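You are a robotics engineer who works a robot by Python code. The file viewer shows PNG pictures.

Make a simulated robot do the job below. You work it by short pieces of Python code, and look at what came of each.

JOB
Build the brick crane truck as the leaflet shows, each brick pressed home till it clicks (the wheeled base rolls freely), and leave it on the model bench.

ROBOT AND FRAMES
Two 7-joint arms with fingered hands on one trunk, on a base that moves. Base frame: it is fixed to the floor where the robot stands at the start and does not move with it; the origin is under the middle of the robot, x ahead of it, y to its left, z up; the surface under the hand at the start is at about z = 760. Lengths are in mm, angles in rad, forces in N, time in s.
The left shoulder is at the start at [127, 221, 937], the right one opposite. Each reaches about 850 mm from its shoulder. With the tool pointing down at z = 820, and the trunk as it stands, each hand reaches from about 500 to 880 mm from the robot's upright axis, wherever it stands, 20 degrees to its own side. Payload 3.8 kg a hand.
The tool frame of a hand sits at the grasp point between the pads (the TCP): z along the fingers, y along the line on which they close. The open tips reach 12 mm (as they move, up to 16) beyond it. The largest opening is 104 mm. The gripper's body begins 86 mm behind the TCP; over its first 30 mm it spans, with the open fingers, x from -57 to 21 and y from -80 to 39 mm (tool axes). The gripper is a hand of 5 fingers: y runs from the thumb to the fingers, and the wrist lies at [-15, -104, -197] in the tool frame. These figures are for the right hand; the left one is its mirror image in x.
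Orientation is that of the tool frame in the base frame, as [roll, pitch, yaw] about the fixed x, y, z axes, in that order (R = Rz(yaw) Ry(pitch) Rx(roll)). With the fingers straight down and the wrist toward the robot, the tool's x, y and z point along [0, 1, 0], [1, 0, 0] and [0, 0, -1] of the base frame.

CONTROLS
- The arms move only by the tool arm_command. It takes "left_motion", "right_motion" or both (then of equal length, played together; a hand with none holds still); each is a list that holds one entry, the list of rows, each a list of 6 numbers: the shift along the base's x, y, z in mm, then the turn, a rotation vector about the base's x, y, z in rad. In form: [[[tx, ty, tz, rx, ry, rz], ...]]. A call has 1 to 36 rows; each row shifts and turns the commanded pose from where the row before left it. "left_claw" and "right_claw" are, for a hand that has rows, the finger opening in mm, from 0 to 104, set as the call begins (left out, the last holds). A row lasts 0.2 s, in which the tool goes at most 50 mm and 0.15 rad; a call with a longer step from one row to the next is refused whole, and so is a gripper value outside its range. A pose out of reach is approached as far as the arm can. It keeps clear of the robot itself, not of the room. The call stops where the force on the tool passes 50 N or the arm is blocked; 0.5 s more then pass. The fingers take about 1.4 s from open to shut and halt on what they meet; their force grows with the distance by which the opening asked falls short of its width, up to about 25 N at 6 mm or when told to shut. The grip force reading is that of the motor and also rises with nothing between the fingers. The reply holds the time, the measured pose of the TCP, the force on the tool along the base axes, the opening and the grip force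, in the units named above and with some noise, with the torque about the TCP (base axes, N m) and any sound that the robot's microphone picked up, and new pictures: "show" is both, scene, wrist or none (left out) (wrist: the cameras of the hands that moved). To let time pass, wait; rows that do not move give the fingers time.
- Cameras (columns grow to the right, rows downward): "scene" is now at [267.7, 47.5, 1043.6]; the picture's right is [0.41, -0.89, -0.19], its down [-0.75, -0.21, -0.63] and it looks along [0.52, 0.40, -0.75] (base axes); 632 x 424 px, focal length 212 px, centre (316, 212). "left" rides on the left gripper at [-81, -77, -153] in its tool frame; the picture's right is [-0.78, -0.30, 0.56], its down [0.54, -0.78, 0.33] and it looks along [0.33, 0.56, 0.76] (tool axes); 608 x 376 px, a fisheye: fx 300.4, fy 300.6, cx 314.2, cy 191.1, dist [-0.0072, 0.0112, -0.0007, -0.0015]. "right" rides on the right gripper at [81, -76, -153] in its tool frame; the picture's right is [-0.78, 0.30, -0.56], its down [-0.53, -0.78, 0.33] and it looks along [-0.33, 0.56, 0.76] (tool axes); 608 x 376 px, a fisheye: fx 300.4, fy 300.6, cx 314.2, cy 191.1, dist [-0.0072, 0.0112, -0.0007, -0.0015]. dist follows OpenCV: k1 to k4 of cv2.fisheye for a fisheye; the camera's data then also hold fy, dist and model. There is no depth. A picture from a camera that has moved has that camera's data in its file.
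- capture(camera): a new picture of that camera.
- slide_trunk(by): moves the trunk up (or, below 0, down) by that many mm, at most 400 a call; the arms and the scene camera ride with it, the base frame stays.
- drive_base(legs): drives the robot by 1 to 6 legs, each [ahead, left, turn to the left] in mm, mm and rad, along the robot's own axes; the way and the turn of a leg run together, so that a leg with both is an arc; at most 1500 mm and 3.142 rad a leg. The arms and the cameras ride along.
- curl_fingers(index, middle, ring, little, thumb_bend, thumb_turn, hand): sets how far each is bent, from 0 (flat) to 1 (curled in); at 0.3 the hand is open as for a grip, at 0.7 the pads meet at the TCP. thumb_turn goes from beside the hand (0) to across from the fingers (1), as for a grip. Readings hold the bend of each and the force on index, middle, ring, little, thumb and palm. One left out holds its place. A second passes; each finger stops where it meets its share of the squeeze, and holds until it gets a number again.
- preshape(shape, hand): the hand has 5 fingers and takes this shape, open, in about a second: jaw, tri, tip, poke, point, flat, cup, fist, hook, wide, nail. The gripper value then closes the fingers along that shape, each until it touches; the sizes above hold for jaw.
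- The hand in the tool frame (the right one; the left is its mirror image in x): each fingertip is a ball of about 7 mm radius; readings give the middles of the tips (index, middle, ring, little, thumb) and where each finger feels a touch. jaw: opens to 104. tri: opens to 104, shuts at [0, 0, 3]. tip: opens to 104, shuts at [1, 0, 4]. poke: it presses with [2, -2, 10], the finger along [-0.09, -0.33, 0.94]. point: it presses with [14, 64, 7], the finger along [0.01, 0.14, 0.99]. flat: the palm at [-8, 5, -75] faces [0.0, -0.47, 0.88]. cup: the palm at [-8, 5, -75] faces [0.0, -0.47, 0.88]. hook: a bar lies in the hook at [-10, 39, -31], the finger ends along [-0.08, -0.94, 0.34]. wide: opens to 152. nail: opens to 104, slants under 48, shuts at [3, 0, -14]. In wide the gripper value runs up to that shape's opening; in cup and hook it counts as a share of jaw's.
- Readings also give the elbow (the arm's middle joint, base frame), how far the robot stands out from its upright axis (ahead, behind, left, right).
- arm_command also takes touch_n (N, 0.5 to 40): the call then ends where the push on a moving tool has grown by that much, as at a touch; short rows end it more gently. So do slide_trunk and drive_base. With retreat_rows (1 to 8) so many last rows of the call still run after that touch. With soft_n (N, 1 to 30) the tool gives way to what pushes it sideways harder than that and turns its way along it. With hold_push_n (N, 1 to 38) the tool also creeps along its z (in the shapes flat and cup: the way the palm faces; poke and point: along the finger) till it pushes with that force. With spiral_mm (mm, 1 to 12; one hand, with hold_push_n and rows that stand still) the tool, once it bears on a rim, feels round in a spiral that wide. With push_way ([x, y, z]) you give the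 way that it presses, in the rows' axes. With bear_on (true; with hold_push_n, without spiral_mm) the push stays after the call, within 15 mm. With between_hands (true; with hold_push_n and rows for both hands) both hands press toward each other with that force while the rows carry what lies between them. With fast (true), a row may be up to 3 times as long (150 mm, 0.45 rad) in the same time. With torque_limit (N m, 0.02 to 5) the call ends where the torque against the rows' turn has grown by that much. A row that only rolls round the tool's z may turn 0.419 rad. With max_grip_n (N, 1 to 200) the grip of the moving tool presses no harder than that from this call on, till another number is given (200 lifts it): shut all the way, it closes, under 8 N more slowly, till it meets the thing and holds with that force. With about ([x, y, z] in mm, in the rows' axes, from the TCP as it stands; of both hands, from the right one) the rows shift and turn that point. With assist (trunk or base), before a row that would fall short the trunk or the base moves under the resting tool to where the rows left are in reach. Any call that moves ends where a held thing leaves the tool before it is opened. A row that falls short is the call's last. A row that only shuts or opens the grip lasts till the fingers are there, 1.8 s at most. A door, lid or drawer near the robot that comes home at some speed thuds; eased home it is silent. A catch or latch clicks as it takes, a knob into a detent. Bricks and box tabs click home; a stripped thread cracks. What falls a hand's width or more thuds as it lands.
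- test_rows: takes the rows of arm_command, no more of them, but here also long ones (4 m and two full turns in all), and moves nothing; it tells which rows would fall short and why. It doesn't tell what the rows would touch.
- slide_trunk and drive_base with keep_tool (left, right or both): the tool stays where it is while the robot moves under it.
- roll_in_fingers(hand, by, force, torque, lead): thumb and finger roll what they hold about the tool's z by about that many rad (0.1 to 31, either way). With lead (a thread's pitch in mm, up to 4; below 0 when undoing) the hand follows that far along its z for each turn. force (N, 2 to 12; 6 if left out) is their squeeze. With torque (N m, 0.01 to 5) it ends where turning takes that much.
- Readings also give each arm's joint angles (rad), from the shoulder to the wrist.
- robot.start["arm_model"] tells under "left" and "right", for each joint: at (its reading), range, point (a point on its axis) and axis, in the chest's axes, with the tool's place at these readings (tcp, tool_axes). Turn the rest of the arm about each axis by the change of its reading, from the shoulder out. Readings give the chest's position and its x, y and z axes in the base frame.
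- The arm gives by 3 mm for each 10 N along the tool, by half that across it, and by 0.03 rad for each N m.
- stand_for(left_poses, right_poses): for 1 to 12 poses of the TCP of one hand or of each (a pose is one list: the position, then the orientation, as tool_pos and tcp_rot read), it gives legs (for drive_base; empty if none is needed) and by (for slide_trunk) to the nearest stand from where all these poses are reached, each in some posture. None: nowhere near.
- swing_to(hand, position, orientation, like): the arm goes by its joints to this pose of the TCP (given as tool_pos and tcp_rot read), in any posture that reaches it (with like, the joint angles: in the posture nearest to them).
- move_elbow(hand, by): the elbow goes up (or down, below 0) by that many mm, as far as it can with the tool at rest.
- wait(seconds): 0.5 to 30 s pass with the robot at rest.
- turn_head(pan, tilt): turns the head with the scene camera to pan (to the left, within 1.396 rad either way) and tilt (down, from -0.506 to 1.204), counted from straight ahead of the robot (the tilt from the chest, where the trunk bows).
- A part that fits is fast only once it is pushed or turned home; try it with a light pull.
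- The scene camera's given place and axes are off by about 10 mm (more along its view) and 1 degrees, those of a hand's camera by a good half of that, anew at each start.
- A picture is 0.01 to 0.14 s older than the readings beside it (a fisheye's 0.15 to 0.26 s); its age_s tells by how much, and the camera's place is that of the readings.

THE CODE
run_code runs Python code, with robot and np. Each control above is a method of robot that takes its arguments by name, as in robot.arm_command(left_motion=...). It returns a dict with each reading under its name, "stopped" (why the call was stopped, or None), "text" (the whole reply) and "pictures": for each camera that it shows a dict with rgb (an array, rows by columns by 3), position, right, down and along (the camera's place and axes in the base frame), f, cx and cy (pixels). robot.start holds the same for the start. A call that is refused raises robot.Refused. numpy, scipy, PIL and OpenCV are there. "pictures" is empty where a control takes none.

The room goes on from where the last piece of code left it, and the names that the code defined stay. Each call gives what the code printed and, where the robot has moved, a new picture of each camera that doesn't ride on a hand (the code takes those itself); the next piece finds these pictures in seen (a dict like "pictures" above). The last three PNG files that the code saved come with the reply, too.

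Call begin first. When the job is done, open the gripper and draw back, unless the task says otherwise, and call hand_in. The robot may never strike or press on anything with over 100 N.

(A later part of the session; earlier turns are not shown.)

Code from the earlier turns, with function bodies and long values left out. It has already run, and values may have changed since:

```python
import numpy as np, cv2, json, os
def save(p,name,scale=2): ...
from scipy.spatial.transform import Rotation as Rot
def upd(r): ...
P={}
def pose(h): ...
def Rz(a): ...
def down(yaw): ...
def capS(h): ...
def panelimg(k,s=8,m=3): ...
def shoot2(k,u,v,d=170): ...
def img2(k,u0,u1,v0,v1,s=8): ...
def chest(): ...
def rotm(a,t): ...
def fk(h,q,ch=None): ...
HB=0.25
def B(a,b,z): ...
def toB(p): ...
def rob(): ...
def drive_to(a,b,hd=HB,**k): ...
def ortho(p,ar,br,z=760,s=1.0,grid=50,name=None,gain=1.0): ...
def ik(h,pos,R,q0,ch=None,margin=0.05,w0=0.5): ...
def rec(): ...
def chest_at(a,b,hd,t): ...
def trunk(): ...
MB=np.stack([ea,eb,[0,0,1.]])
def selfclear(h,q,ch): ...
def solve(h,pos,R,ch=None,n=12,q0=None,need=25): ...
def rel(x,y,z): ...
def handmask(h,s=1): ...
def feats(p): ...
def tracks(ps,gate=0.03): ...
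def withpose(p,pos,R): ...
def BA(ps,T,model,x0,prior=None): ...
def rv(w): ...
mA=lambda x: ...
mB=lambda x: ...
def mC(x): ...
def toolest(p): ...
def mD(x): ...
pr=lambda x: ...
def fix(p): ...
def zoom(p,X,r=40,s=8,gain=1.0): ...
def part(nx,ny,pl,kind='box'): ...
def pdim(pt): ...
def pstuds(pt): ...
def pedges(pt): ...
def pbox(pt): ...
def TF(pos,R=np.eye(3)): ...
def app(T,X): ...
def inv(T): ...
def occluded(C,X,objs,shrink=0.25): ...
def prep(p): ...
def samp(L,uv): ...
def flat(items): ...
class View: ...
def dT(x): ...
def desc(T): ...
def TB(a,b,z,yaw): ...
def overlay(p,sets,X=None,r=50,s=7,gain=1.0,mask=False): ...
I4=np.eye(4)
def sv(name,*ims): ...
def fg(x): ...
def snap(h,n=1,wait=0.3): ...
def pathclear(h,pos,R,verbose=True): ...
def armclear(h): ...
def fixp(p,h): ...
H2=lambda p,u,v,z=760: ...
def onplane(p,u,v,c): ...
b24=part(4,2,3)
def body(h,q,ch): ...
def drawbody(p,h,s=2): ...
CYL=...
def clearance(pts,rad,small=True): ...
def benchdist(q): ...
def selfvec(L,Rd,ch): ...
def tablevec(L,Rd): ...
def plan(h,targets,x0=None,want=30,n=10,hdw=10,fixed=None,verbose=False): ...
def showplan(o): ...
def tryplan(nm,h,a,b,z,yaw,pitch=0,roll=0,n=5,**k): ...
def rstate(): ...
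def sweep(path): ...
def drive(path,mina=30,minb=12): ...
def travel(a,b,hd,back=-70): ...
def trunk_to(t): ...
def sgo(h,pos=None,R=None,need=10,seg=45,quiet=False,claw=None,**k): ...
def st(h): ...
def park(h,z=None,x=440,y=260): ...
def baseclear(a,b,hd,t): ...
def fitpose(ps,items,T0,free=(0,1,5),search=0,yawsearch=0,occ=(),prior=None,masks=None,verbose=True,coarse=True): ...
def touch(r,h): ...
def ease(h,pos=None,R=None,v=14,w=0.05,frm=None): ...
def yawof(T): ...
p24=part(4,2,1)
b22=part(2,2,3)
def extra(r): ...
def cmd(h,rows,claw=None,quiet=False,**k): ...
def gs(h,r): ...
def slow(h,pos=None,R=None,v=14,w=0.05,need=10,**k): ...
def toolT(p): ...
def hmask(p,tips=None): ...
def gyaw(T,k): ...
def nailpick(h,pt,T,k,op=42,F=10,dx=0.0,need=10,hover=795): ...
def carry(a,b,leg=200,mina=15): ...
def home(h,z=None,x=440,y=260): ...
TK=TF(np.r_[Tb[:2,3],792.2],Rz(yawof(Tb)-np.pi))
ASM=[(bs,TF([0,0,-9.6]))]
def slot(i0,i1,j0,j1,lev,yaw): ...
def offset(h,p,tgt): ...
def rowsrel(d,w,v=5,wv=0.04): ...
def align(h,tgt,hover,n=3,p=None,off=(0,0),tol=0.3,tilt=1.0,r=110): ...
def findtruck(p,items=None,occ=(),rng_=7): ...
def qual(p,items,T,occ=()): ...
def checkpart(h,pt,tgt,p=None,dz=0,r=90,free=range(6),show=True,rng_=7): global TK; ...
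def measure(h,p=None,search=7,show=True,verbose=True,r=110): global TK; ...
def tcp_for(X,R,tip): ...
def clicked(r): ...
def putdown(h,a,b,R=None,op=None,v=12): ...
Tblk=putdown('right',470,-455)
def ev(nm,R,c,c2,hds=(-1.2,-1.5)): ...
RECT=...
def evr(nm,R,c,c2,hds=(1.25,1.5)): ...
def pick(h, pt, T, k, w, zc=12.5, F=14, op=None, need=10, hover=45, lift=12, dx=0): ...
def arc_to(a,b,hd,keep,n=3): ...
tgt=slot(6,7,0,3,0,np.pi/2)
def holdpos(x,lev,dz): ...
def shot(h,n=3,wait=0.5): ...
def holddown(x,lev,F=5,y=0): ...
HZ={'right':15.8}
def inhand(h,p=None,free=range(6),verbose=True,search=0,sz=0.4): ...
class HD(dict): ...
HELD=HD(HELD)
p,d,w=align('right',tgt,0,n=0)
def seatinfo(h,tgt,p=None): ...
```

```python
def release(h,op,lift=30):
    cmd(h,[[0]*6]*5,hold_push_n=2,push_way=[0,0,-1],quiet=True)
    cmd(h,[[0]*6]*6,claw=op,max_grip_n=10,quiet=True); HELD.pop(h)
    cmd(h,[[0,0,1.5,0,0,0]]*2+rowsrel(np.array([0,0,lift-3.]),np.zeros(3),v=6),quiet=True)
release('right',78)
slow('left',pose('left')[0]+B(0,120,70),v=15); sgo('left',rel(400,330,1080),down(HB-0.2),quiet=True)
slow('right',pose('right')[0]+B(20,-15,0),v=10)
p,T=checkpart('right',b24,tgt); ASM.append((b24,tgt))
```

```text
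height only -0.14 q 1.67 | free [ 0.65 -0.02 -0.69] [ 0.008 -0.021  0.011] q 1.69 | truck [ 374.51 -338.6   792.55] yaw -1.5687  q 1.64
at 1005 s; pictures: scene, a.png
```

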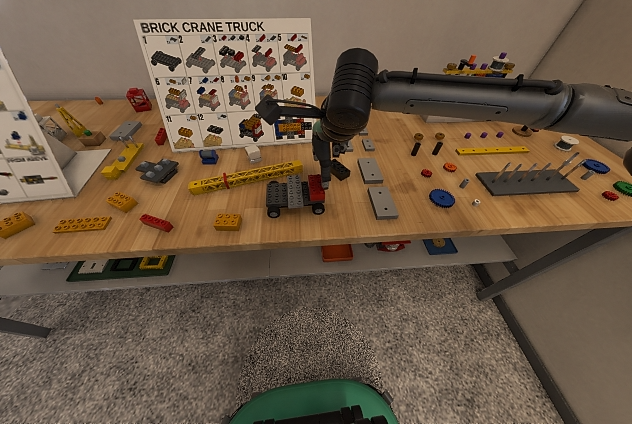

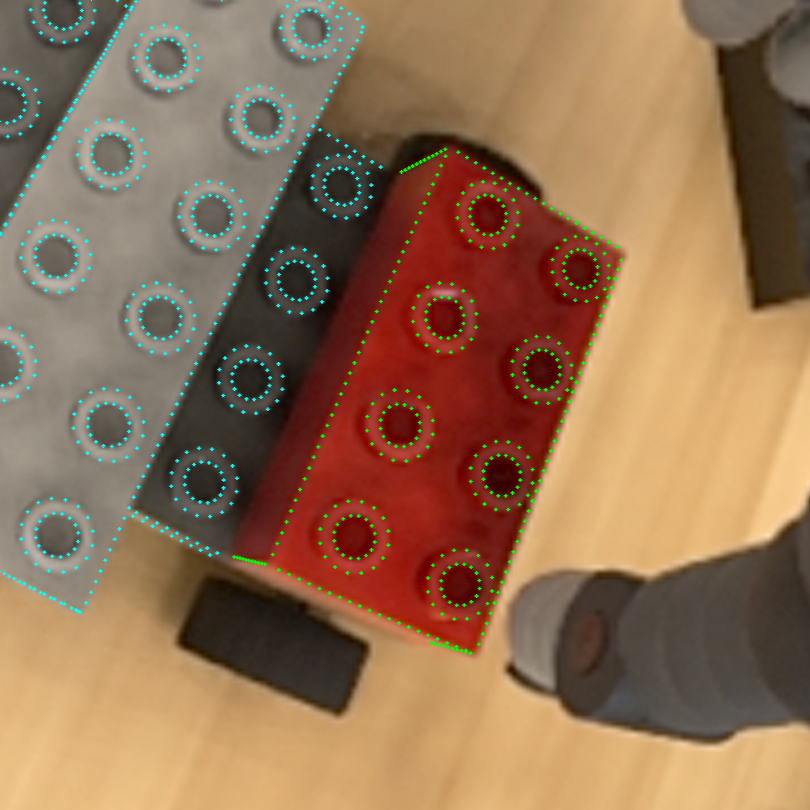

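```python
def approach(h,tgt,z=25,v=12):
    p=measure(h,verbose=False,show=False) if False else None
    Th=TF(*pose(h))@HELD[h][1]; G_=TK@tgt
    dy=(yawof(G_)-yawof(Th)+np.pi/2)%np.pi-np.pi/2
    if HELD[h][0]['kind']=='round': dy=0
    R=Rz(dy)@pose(h)[1]; tcp=G_[:3,3]+[0,0,z]-R@HELD[h][1][:3,3]
    top=max((TK@b)[2,3]+pdim(a)[2] for a,b in ASM)+4.4+12-Th[2,3]+pose(h)[0][2]
    zc=max(tcp[2],top,pose(h)[0][2]); c=pose(h)[0]
    if zc>c[2]+2: slow(h,[c[0],c[1],zc],v=8)
    slow(h,[tcp[0],tcp[1],zc],R,v=v,w=0.05)
def setdown(h,tgt,hov=9,off=(0,0),tilt=1.0,F0=6):
    p=measure(h,search=14)
    p,d,w=align(h,tgt,hov,n=2,p=p,off=off,tol=0.5,tilt=tilt); p,d,w=align(h,tgt,6.5,n=1,p=p,off=off,tilt=tilt)
    wz=w[2] if HELD[h][0]['kind']!='round' else 0
    r=cmd(h,[[d[0],d[1],-0.4,0,0,wz]]+[[0,0,-0.6,0,0,0]]*11,touch_n=2)
    r=cmd(h,[[0]*6]*5,hold_push_n=F0,push_way=[0,0,-1]); return seatinfo(h,tgt)
def presshome(h,tgt,Fs=(14,21,27),grip=24,claw=0):
    r=cmd(h,[[0]*6]*4,claw=claw,max_grip_n=grip,hold_push_n=6,push_way=[0,0,-1])
    for F in Fs:
        if clicked(r): break
        r=cmd(h,[[0]*6]*6,hold_push_n=F,push_way=[0,0,-1])
    seatinfo(h,tgt); return clicked(r)
sgo('right',B(450,-450,850),down(yawof(Tblk)),quiet=True)
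pick('right',b24,Tblk,0,64)
tgt=slot(0,1,0,3,0,np.pi/2); approach('right',tgt); setdown('right',tgt)
```

```text
fit [ 468.16 -456.08  760.  ] yaw 0.5352 tilt 0.000,0.000 q [1.49] n [461]
t1013.9 [ 467.8 -456.5  776.4] F[-0.09,-0.09,-0.03] M[-0.03,-0.02,0.0] open 57.4 ff[7.1,6.1,13.4] touch [[9.7,31.0,3.8],[-6.5,31.6,3.1],[0.5,-32.4,2.6]] 
in hand [ 0.01  0.31 16.4 ] change [ 0.17 -0.11  0.04] [-0.008 -0.008  0.002] q 1.36 | world [ 467.87 -455.59  771.11] yaw 0.5480 tilt -0.008,-0.008
in hand [-0.14  0.06 16.42] change [-0.25 -0.15 -0.01] [0.003 0.005 0.002] q 1.31 | world [ 374.6  -289.46  827.5 ] yaw 0.0063 tilt 0.001,-0.004
truck [ 375.31 -337.75  792.62] yaw -1.5674 tilt 0.000,0.000 q 1.27
  err [  0.55  -0.28 -25.88] [-0.001  0.004 -0.003] truck [ 375.31 -337.75  792.62] yaw -1.5674 ti inhand [-0.14  0.06 16.42]
  err [-0.45 -0.68 -1.01] [-0.013  0.02  -0.001] truck [ 374.8  -338.98  792.33] yaw -1.5672 ti inhand [ 0.12  0.52 16.41]
  err [ 0.06  0.56 -0.32] [ 0.019 -0.013 -0.001] truck [ 374.   -338.83  792.35] yaw -1.5666 ti inhand [-0.27  0.42 16.36]
  err [ 0.06  0.56 -2.82] [ 0.019 -0.013 -0.001] truck [ 374.   -338.83  792.35] yaw -1.5666 ti inhand [-0.27  0.42 16.36]
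  err [-0.31  0.57  0.76] [-0.004 -0.001  0.002] truck [ 373.95 -338.93  792.4 ] yaw -1.5666 ti inhand [-0.05  0.25 16.37]
t1031.1 [ 374.2 -291.   810.9] F[-1.1,0.2,0.8] M[-0.01,-0.01,0.05] open 56.3 ff[7.0,6.4,14.3] touch [[8.2,31.1,3.5],[-7.8,31.1,4.0],[-0.7,-31.9,3.1]] TOUCHSTOP
t1032.3 [ 374.5 -289.7  810.4] F[-0.67,-0.08,4.28] M[0.02,-0.01,0.06] open 56.2 ff[7.0,6.8,14.3] touch [[7.4,30.8,4.1],[-8.5,32.0,4.4],[-0.1,-33.5,3.1]] 
  seat: height 4.26 cross 0.72 along sight -3.17 rot [-0.01   0.033 -0.012] truck [ 373.01 -336.69  792.35] yaw -1.5821
at 1033 s; pictures: scene, a.png
```

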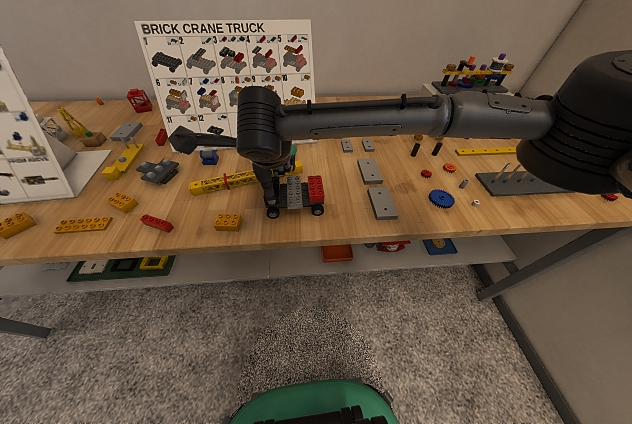

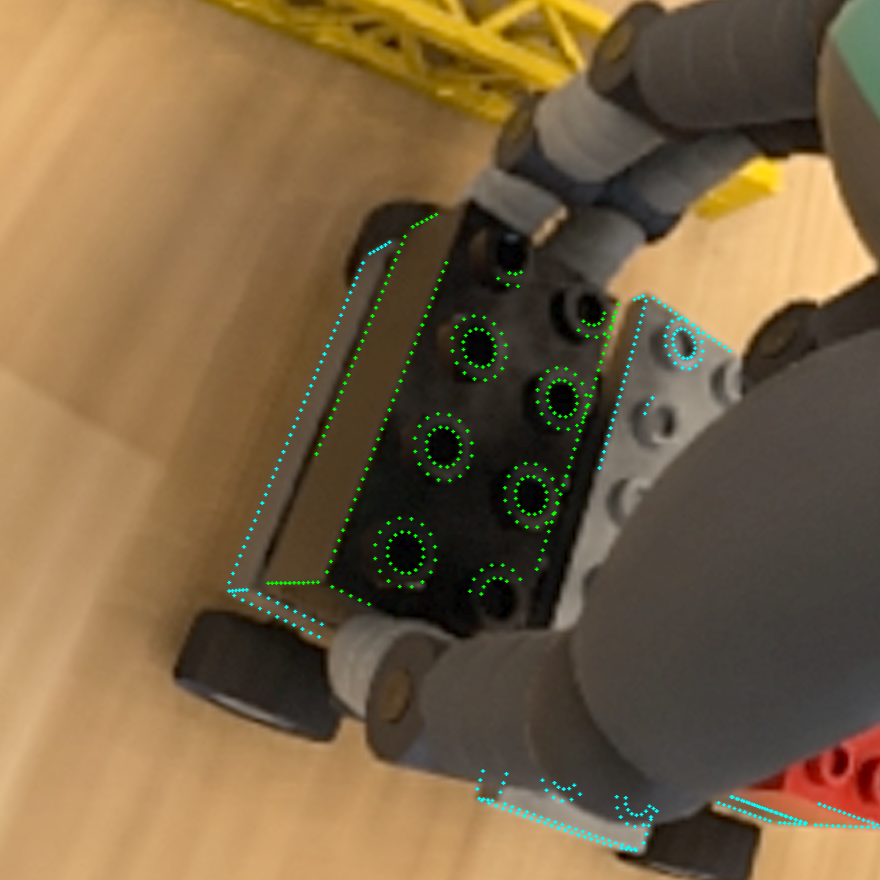

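```python
ok=presshome('right',tgt,claw=30); print(ok)
if ok:
    release('right',78); slow('right',pose('right')[0]+B(20,-40,5),v=10)
    p,T=checkpart('right',b24,tgt); ASM.append((b24,tgt))
```

```text
t1033.9 [ 374.2 -289.6  810.3] F[-1.03,0.08,5.58] M[0.0,0.05,0.0] open 51.9 ff[12.9,11.5,25.4] touch [[8.1,31.5,4.5],[-8.7,30.7,4.4],[0.1,-32.1,3.0]] 
t1035.3 [ 374.3 -289.6  809.3] F[-1.28,-0.4,11.88] M[0.0,-0.01,0.04] open 51.9 ff[12.7,11.5,26.1] touch [[7.5,30.2,3.5],[-9.1,31.6,4.6],[0.3,-32.8,3.2]] 
['heard: click']
t1036.9 [ 374.  -288.9  805.1] F[-1.01,-0.18,17.97] M[0.0,-0.01,0.0] open 52.1 ff[12.4,12.3,25.7] touch [[7.6,31.0,4.2],[-8.6,31.3,3.5],[0.2,-33.0,2.9]] 
  seat: height 0.97 cross 1.29 along sight -4.99 rot [-0.011  0.044 -0.012] truck [ 372.12 -335.66  792.58] yaw -1.5786 
True
height only 0.56 q 1.41 | free [-0.08  0.27  0.53] [ 0.008  0.009 -0.002] q 1.44 | truck [ 372.84 -337.66  792.31] yaw -1.5823  q 1.6
at 1046 s; pictures: scene, a.png
```

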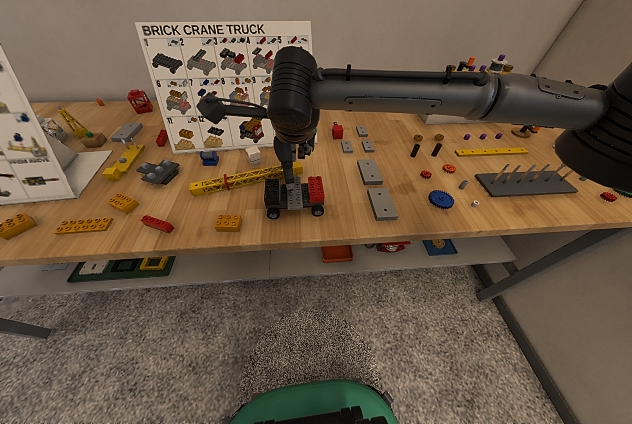

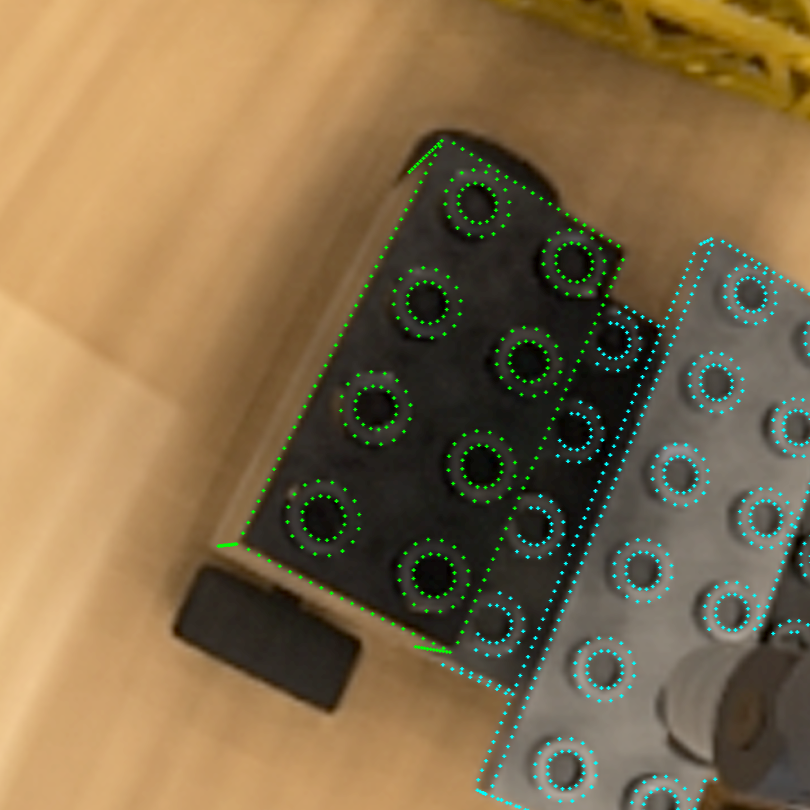

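```python
park('right'); trunk_to(150); park('left',x=360,y=300)
LE=(300,1225,0)
drive([(-190,1225,0),LE]); upd(robot.turn_head(pan=-0.7,tilt=0.6))
sgo('right',B(780,770,920),down(HB+0.1),claw=50)
p=shot('right'); P['le1']=p; save(p,'a.png'); ortho(p,(640,990),(680,920),z=779,s=3,grid=20,name='b.png')
```

```text
stand [ 302.62 1228.42    0.02  153.  ] sweep 70 102
right [779.29 771.07 921.  ] yaw 0.1022 tilt 0.000,-0.003 clear (127, 16) F [1.0, -0.3, 0.4] open 49.6 grip 0.1 q [ 1.2   1.87 -0.93  1.96  1.7  -0.9   0.08]
at 1069 s; pictures: scene, a.png, b.png
```

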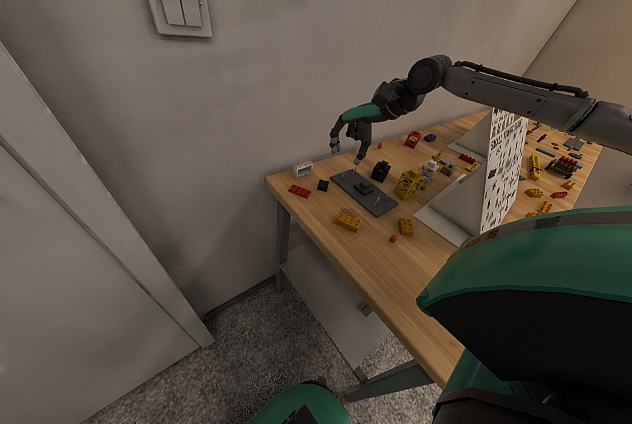

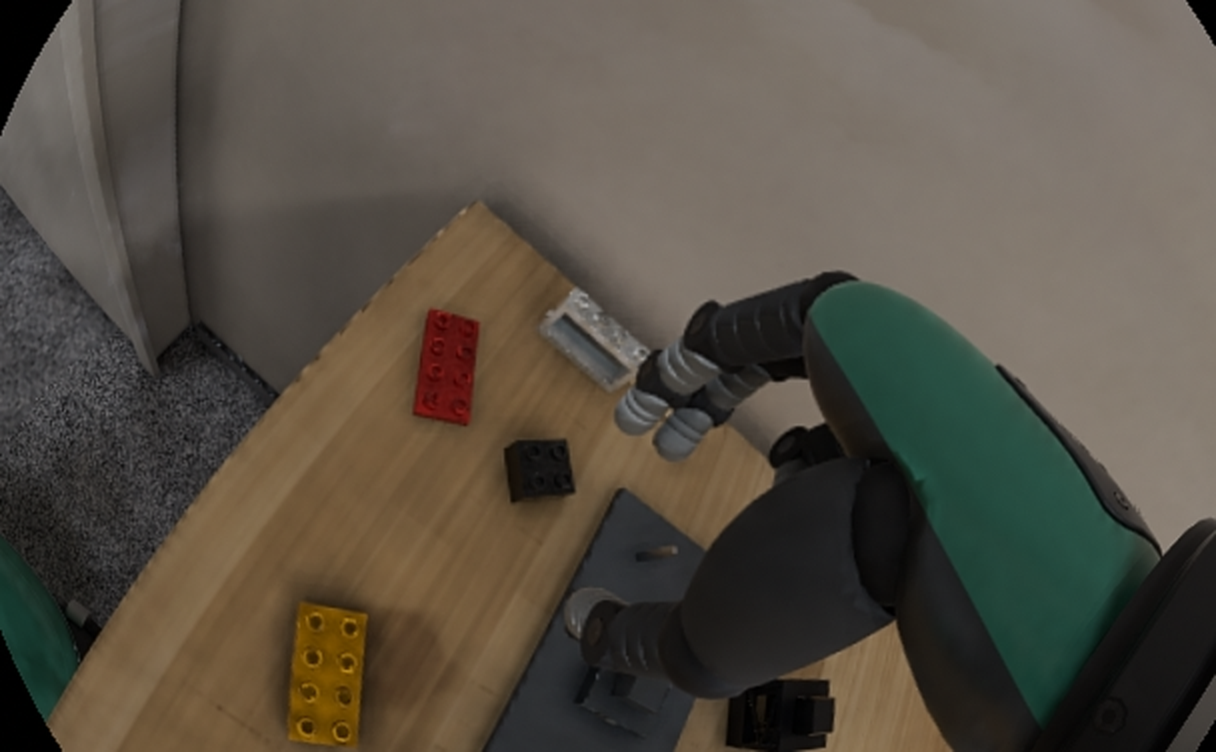

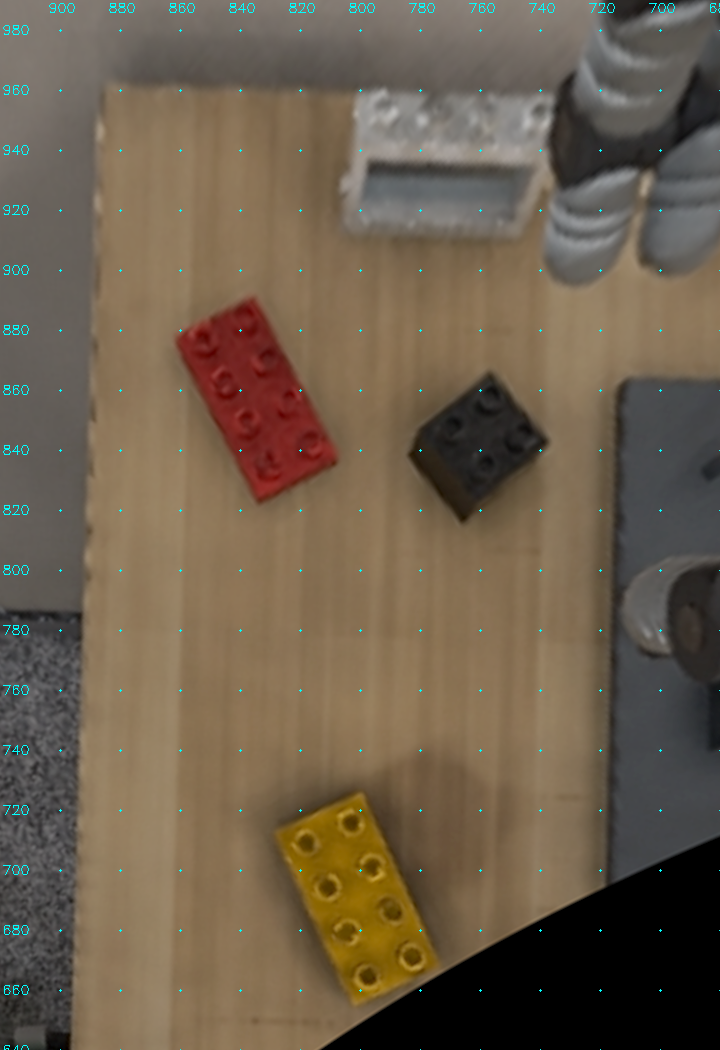

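```python
import inspect
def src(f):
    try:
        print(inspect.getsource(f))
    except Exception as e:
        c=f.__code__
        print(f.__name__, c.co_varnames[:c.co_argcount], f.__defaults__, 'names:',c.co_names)
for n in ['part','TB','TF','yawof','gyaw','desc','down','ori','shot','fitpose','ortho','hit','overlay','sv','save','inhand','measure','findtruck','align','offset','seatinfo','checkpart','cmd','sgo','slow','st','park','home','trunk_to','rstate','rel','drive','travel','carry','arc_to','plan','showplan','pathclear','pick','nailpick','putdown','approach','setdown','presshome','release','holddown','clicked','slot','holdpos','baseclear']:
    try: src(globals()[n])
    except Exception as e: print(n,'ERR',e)
```

```text
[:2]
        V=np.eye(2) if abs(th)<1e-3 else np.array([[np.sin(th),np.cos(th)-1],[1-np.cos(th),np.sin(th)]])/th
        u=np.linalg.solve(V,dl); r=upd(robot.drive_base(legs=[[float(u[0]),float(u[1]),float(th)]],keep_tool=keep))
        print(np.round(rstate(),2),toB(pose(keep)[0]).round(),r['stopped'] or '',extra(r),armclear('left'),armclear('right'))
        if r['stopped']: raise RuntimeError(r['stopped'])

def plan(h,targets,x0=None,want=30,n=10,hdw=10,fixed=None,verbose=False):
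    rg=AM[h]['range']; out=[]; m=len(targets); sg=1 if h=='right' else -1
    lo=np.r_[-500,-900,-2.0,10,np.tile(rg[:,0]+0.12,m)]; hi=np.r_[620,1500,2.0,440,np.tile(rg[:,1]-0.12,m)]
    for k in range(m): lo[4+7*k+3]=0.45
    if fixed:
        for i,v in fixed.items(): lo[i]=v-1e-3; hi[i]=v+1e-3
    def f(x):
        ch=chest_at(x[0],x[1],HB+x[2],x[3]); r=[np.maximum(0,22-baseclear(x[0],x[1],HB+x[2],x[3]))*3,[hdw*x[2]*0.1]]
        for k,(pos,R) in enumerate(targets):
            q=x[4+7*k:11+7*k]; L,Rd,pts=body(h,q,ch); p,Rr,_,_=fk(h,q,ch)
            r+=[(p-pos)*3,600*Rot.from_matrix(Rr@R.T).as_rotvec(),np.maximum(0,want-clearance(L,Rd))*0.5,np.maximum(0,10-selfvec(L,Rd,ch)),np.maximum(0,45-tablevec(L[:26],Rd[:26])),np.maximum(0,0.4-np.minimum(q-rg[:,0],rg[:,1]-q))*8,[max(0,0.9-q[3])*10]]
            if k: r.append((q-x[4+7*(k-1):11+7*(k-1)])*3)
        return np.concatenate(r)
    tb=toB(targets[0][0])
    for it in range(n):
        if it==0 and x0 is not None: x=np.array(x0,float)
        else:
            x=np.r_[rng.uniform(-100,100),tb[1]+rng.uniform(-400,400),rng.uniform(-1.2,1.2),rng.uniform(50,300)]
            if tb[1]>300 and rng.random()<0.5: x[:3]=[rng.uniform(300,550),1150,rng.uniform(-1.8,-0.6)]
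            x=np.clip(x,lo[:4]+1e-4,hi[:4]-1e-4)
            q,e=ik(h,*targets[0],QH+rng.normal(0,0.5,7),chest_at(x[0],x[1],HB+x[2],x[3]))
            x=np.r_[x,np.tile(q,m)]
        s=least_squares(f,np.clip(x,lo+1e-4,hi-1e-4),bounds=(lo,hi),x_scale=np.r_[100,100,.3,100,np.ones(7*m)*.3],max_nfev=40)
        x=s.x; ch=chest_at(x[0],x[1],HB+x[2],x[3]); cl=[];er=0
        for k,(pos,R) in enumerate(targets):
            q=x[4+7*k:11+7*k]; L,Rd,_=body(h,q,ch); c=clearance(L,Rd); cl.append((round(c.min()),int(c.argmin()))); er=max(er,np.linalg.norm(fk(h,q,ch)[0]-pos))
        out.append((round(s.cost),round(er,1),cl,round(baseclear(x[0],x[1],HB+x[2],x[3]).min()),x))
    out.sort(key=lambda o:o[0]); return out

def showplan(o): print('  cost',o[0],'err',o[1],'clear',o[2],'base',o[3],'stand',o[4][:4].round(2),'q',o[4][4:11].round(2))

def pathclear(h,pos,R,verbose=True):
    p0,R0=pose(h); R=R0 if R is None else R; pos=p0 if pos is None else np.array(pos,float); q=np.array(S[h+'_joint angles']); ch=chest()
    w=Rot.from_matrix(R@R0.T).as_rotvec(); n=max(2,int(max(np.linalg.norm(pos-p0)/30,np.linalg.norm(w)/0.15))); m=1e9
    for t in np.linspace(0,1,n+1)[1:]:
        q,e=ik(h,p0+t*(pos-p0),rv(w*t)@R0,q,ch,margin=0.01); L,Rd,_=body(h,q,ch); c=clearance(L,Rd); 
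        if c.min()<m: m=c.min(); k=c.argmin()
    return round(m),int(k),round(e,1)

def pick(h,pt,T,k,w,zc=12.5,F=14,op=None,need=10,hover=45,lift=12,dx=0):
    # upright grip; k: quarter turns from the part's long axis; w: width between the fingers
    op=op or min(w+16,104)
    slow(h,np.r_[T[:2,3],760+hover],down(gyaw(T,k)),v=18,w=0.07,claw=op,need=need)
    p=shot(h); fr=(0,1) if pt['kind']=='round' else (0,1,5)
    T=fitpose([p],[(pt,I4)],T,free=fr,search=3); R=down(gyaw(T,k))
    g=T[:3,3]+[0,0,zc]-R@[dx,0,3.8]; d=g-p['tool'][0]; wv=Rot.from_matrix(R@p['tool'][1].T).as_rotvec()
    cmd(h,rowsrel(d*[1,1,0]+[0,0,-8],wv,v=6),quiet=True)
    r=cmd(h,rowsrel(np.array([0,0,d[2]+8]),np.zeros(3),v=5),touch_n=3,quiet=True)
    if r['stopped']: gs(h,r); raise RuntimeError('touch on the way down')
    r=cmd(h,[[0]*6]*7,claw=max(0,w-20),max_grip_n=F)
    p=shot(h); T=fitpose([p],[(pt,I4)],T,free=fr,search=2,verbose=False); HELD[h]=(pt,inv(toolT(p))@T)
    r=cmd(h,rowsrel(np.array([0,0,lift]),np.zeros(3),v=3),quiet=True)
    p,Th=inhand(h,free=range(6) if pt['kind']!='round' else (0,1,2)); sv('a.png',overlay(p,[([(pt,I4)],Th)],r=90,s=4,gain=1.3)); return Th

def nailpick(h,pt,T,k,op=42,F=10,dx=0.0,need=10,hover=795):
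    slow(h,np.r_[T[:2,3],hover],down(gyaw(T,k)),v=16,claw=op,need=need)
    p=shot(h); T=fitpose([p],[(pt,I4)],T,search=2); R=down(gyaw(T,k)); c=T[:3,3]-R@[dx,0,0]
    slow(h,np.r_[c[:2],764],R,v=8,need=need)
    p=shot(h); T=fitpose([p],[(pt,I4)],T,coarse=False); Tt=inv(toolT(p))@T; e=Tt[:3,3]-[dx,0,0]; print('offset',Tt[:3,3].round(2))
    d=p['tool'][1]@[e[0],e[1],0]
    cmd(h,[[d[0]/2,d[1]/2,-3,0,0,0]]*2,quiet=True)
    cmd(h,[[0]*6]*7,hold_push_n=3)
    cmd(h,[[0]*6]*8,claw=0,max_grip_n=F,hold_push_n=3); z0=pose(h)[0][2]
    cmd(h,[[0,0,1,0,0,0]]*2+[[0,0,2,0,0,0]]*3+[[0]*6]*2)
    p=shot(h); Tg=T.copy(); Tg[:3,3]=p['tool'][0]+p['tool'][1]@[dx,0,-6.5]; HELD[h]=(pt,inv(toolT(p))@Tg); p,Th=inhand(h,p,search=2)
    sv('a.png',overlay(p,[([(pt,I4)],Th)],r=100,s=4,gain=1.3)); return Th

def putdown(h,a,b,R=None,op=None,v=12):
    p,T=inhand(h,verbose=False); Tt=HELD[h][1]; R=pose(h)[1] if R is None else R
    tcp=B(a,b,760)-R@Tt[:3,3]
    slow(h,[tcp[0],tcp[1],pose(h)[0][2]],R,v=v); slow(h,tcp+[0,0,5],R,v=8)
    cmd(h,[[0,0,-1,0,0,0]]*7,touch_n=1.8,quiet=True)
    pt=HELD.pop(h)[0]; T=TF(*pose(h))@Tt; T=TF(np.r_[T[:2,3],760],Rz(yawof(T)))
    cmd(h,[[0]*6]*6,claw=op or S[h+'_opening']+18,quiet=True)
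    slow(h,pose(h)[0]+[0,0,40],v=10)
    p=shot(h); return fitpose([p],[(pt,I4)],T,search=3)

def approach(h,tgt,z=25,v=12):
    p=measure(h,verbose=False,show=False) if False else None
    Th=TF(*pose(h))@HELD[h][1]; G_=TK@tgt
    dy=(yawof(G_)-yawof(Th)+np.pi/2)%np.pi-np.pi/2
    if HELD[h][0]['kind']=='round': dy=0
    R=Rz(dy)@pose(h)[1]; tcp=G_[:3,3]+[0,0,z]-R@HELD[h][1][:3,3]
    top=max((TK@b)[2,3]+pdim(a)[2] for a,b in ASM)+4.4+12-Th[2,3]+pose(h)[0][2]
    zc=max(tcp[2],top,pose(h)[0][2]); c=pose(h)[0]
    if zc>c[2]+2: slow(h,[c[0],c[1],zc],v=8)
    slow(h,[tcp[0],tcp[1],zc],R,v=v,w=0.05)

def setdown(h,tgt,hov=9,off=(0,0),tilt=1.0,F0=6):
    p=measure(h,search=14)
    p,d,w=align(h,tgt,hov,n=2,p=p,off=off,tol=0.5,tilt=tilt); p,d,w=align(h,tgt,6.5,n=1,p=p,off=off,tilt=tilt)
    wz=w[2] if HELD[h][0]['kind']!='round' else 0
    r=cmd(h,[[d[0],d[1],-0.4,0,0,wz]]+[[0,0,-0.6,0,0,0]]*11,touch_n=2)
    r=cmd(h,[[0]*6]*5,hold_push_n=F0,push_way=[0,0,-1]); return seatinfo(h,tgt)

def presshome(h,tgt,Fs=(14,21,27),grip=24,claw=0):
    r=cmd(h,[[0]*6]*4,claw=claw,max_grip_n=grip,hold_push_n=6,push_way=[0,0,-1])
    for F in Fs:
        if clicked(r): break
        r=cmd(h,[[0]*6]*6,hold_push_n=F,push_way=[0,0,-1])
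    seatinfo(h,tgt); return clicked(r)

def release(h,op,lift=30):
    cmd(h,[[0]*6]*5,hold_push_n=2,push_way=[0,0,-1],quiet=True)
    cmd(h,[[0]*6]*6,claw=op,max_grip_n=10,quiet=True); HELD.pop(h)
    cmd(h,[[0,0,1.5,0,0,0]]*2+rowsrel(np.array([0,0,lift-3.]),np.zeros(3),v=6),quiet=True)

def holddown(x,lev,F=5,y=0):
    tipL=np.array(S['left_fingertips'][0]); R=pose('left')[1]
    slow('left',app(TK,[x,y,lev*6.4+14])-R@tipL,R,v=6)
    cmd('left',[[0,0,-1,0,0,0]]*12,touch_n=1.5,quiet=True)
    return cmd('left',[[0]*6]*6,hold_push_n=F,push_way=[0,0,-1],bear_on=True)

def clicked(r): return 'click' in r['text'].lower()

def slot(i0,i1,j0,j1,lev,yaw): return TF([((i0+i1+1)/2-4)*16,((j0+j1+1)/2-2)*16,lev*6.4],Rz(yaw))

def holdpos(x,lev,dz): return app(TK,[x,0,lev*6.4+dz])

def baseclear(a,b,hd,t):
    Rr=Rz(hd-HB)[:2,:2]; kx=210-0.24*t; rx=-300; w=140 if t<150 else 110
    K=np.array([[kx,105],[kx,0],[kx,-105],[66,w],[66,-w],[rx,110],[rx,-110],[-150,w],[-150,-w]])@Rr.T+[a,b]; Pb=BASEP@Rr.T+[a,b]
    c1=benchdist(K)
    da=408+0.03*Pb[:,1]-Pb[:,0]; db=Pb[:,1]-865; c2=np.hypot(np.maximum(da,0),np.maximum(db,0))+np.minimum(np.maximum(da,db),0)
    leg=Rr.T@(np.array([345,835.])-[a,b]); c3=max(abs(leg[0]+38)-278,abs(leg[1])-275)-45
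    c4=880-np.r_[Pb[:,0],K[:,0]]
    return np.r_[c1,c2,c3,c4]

at 1069 s; pictures: none, as the robot has not moved
```

```python
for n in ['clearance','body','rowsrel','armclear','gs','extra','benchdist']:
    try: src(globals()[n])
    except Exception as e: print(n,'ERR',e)
print(RECT);print(CYL)
p=shot('right'); sv('a.png',p['rgb']) if False else None
from PIL import Image
Image.fromarray(p['rgb']).resize((1216,752)).save('a.png')
ortho(p,(650,980),(640,900),760+19.2,3,50,'b.png')
st('right'); print(rstate())
```

```text
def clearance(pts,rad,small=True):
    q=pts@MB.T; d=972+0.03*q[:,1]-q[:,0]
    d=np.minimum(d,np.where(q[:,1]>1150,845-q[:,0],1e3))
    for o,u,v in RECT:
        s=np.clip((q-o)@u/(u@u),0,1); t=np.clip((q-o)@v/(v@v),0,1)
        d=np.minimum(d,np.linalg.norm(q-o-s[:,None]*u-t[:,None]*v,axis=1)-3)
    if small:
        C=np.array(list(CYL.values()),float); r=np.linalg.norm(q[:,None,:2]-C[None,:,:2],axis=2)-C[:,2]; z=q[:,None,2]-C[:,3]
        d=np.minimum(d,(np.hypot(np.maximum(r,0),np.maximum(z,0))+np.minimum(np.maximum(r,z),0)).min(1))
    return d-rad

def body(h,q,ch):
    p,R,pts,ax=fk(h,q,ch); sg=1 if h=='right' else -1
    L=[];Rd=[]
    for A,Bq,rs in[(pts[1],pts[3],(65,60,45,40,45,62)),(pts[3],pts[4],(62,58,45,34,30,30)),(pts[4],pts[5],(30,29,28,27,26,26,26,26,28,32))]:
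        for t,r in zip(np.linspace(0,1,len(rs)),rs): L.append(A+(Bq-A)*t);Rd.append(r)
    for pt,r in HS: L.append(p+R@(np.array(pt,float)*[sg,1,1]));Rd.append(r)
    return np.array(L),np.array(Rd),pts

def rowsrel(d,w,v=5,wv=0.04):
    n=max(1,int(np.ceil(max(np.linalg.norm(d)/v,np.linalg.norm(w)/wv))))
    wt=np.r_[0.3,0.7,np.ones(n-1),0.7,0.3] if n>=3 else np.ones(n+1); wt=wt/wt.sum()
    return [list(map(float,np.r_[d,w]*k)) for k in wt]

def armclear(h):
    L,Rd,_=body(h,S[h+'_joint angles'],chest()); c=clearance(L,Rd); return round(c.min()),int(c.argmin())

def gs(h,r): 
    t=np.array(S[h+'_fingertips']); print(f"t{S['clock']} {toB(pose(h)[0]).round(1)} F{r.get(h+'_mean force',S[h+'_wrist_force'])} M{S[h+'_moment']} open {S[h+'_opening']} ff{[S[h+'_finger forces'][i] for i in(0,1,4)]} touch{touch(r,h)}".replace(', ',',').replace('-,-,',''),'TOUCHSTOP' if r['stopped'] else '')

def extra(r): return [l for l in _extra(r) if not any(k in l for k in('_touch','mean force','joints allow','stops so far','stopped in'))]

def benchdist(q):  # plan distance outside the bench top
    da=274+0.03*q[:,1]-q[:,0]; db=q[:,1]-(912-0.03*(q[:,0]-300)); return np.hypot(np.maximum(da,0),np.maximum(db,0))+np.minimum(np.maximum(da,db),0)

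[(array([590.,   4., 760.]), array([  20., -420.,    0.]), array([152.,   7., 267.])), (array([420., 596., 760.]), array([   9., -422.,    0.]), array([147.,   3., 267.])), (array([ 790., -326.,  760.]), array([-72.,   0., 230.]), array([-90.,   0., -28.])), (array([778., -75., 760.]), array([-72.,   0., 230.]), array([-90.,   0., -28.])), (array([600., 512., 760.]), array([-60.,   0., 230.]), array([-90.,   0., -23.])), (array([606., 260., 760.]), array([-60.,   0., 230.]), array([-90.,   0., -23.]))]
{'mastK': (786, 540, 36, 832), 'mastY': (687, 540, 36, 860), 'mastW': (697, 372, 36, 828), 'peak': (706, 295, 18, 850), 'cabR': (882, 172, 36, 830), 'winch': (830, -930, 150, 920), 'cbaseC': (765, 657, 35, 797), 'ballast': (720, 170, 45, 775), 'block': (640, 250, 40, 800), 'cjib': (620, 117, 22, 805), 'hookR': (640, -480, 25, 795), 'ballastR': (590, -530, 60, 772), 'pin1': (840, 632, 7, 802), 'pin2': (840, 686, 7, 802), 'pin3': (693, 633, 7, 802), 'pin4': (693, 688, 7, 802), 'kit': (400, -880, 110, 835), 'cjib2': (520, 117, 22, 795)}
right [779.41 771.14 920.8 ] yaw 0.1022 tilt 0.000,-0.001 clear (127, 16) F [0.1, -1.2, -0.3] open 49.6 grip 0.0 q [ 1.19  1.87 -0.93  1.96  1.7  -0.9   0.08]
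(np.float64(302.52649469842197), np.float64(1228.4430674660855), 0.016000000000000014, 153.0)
at 1069 s; pictures: scene, a.png, b.png
```

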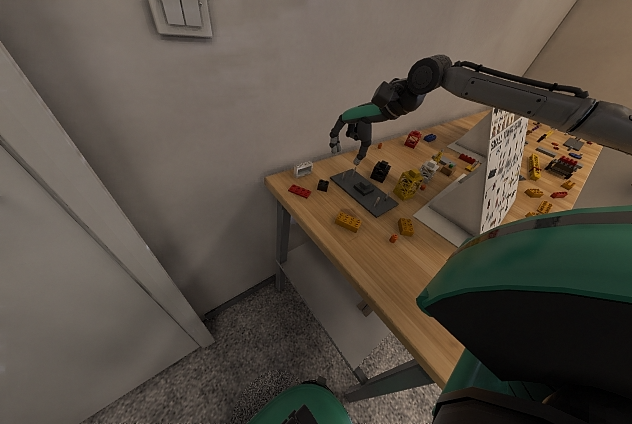

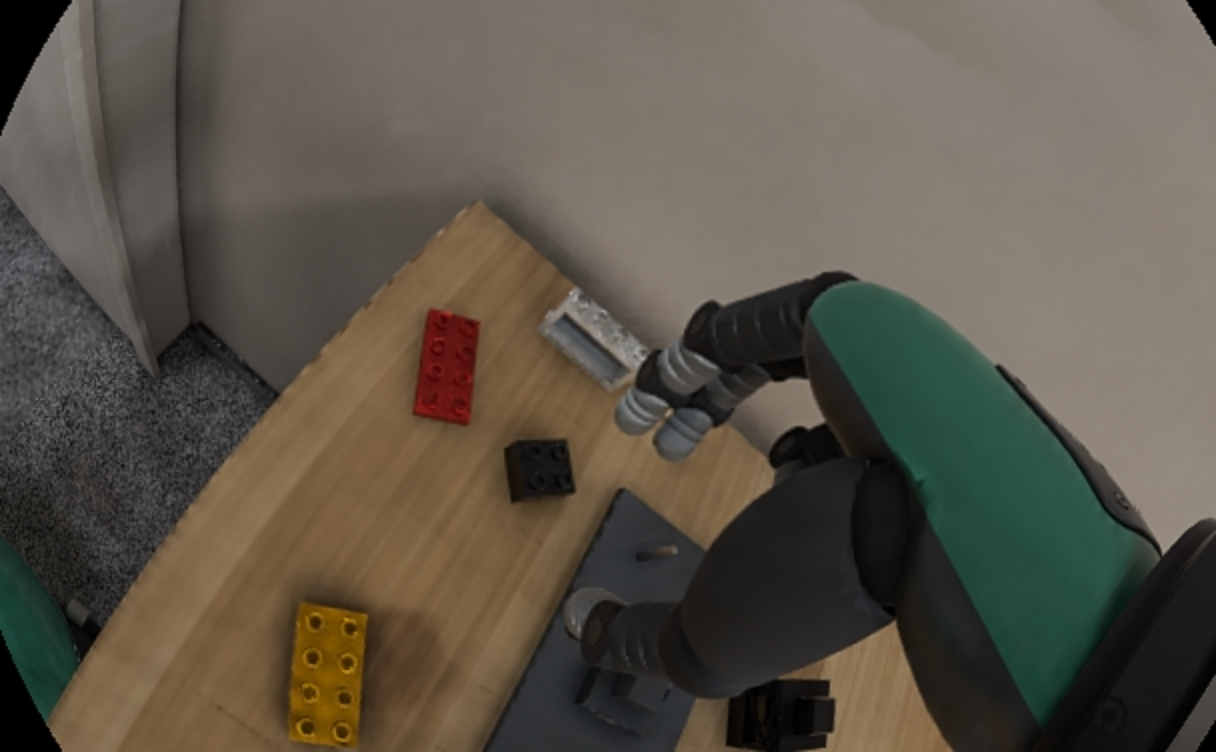

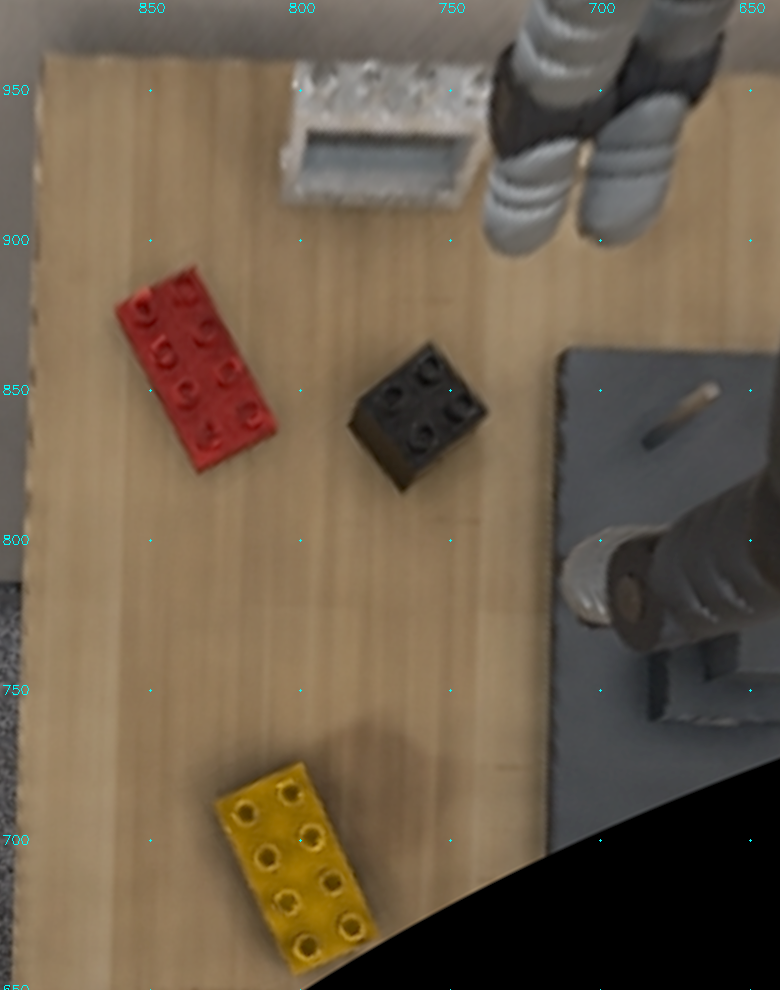

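```python
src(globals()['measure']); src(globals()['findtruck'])
win=part(4,1,6); rnd=part(1,1,3,'round')
Tk22=fitpose([p],[(b22,I4)],TB(845,758,760,0.7),search=5,yawsearch=0.15)
Trp=fitpose([p],[(p24,I4)],TB(860,836,760,0.47),search=8,yawsearch=0.1)
Ty24=fitpose([p],[(b24,I4)],TB(690,801,760,0.43),search=5,yawsearch=0.1)
Twin=fitpose([p],[(win,I4)],TB(925,778,760,1.55),search=9,yawsearch=0.1)
sv('a.png',overlay(p,[([(b22,I4)],Tk22),([(p24,I4)],Trp),([(win,I4)],Twin)],r=110,s=5,gain=1.4))
for k in (0,-1):
    print(k,pathclear('right',np.r_[Tk22[:2,3],805],down(gyaw(Tk22,k))),pathclear('right',np.r_[Tk22[:2,3],776],down(gyaw(Tk22,k))))
    print(robot.test_rows(right_motion=[ease('right',np.r_[Tk22[:2,3],776],down(gyaw(Tk22,k)),14,0.05)])['text'].split('\n')[0])
```

```text
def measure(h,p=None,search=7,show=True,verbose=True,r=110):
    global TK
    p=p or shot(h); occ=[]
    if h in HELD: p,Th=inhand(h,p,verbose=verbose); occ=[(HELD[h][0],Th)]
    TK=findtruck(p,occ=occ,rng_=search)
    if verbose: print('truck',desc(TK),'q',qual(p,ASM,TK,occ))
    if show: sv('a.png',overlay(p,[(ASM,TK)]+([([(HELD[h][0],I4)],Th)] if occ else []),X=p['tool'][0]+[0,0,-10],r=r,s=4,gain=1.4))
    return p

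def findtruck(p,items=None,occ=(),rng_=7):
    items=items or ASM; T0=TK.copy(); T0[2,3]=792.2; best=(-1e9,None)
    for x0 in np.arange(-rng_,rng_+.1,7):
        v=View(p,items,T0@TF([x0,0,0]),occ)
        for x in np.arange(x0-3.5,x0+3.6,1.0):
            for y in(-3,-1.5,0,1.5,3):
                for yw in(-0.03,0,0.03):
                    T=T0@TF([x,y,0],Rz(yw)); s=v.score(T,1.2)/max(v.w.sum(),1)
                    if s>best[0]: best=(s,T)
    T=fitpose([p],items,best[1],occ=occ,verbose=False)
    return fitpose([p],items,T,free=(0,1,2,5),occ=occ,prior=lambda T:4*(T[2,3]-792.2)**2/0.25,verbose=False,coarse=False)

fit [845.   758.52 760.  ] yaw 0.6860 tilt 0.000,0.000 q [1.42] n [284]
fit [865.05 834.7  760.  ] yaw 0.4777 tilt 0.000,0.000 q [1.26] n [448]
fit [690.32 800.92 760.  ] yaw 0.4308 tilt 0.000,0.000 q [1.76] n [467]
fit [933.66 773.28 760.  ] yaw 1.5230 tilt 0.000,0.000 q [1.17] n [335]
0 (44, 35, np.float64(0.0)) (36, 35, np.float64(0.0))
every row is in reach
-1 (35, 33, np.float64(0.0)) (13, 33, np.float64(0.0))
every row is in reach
at 1069 s; pictures: scene, a.png
```

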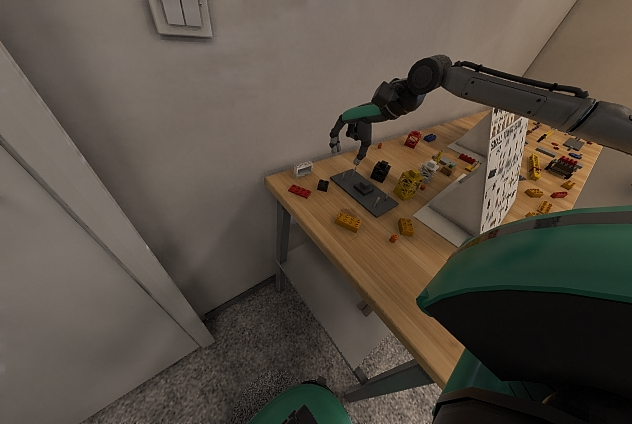

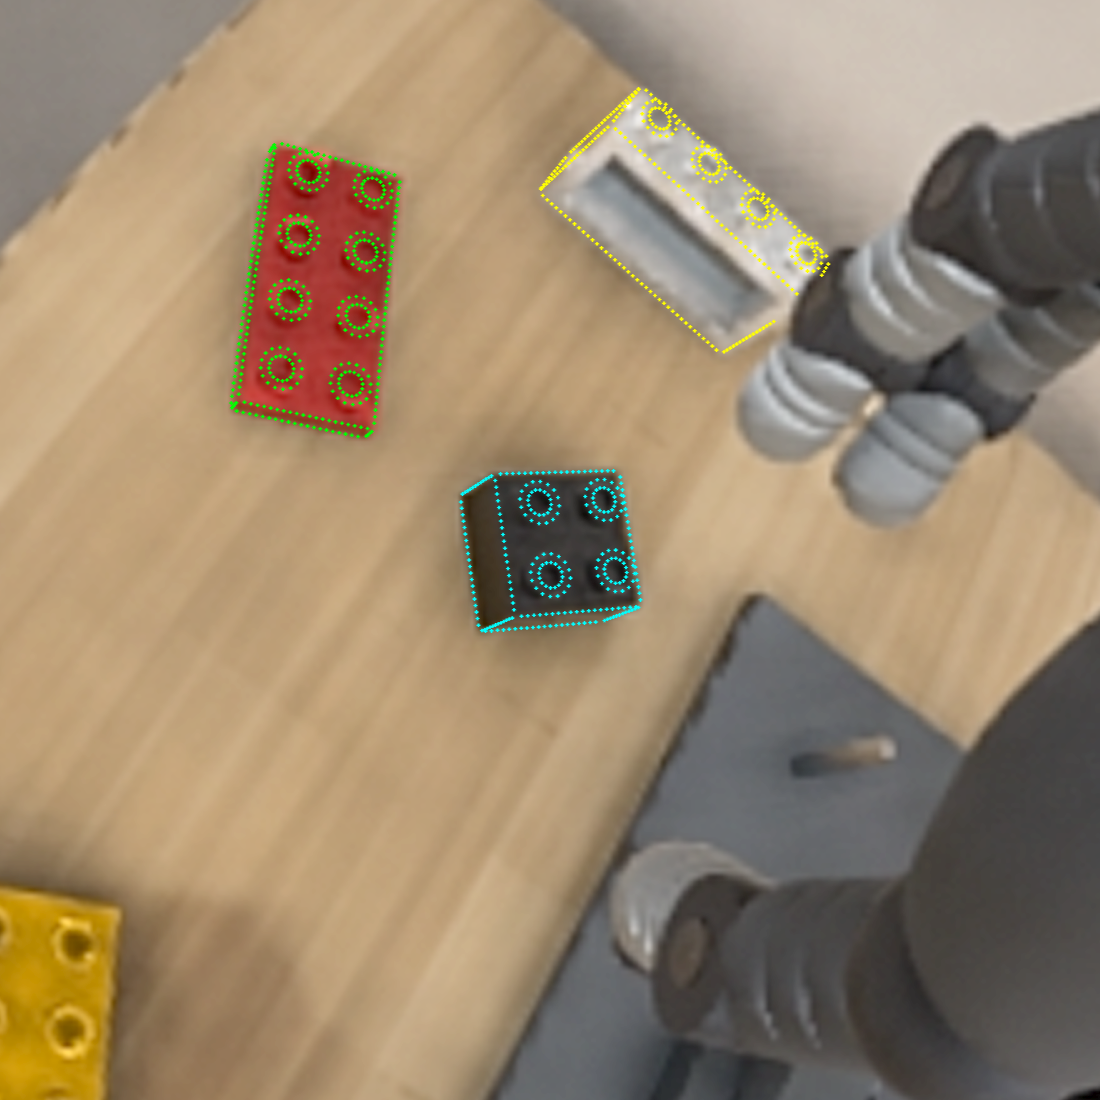

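```python
HZ.pop('right',None)
Th=pick('right',b22,Tk22,0,32); st('right')
```

```text
fit [844.94 757.99 760.  ] yaw 0.6946 tilt 0.000,0.000 q [1.51] n [265]
t1079.6 [844.7 757.6 775.5] F[-0.17,-0.04,0.23] M[0.0,0.0,-0.04] open 23.9 ff[7.4,6.8,14.3] touch [[8.0,14.8,4.0],[-8.3,15.3,3.6],[0.4,-16.9,2.8]] 
in hand [ 0.16 -1.1  15.84] change [-0.36 -0.18  0.  ] [-0.014  0.017 -0.007] q 1.27 | world [844.5  756.04 772.08] yaw 0.7086 tilt -0.014,0.018
right [845.5  755.92 787.5 ] yaw 0.6922 tilt -0.002,-0.001 clear (36, 35) F [-0.1, 0.1, 0.6] open 23.9 grip 13.9 q [ 1.11  1.42 -1.    1.38  2.01 -0.98 -0.93]
at 1082 s; pictures: scene, a.png
```

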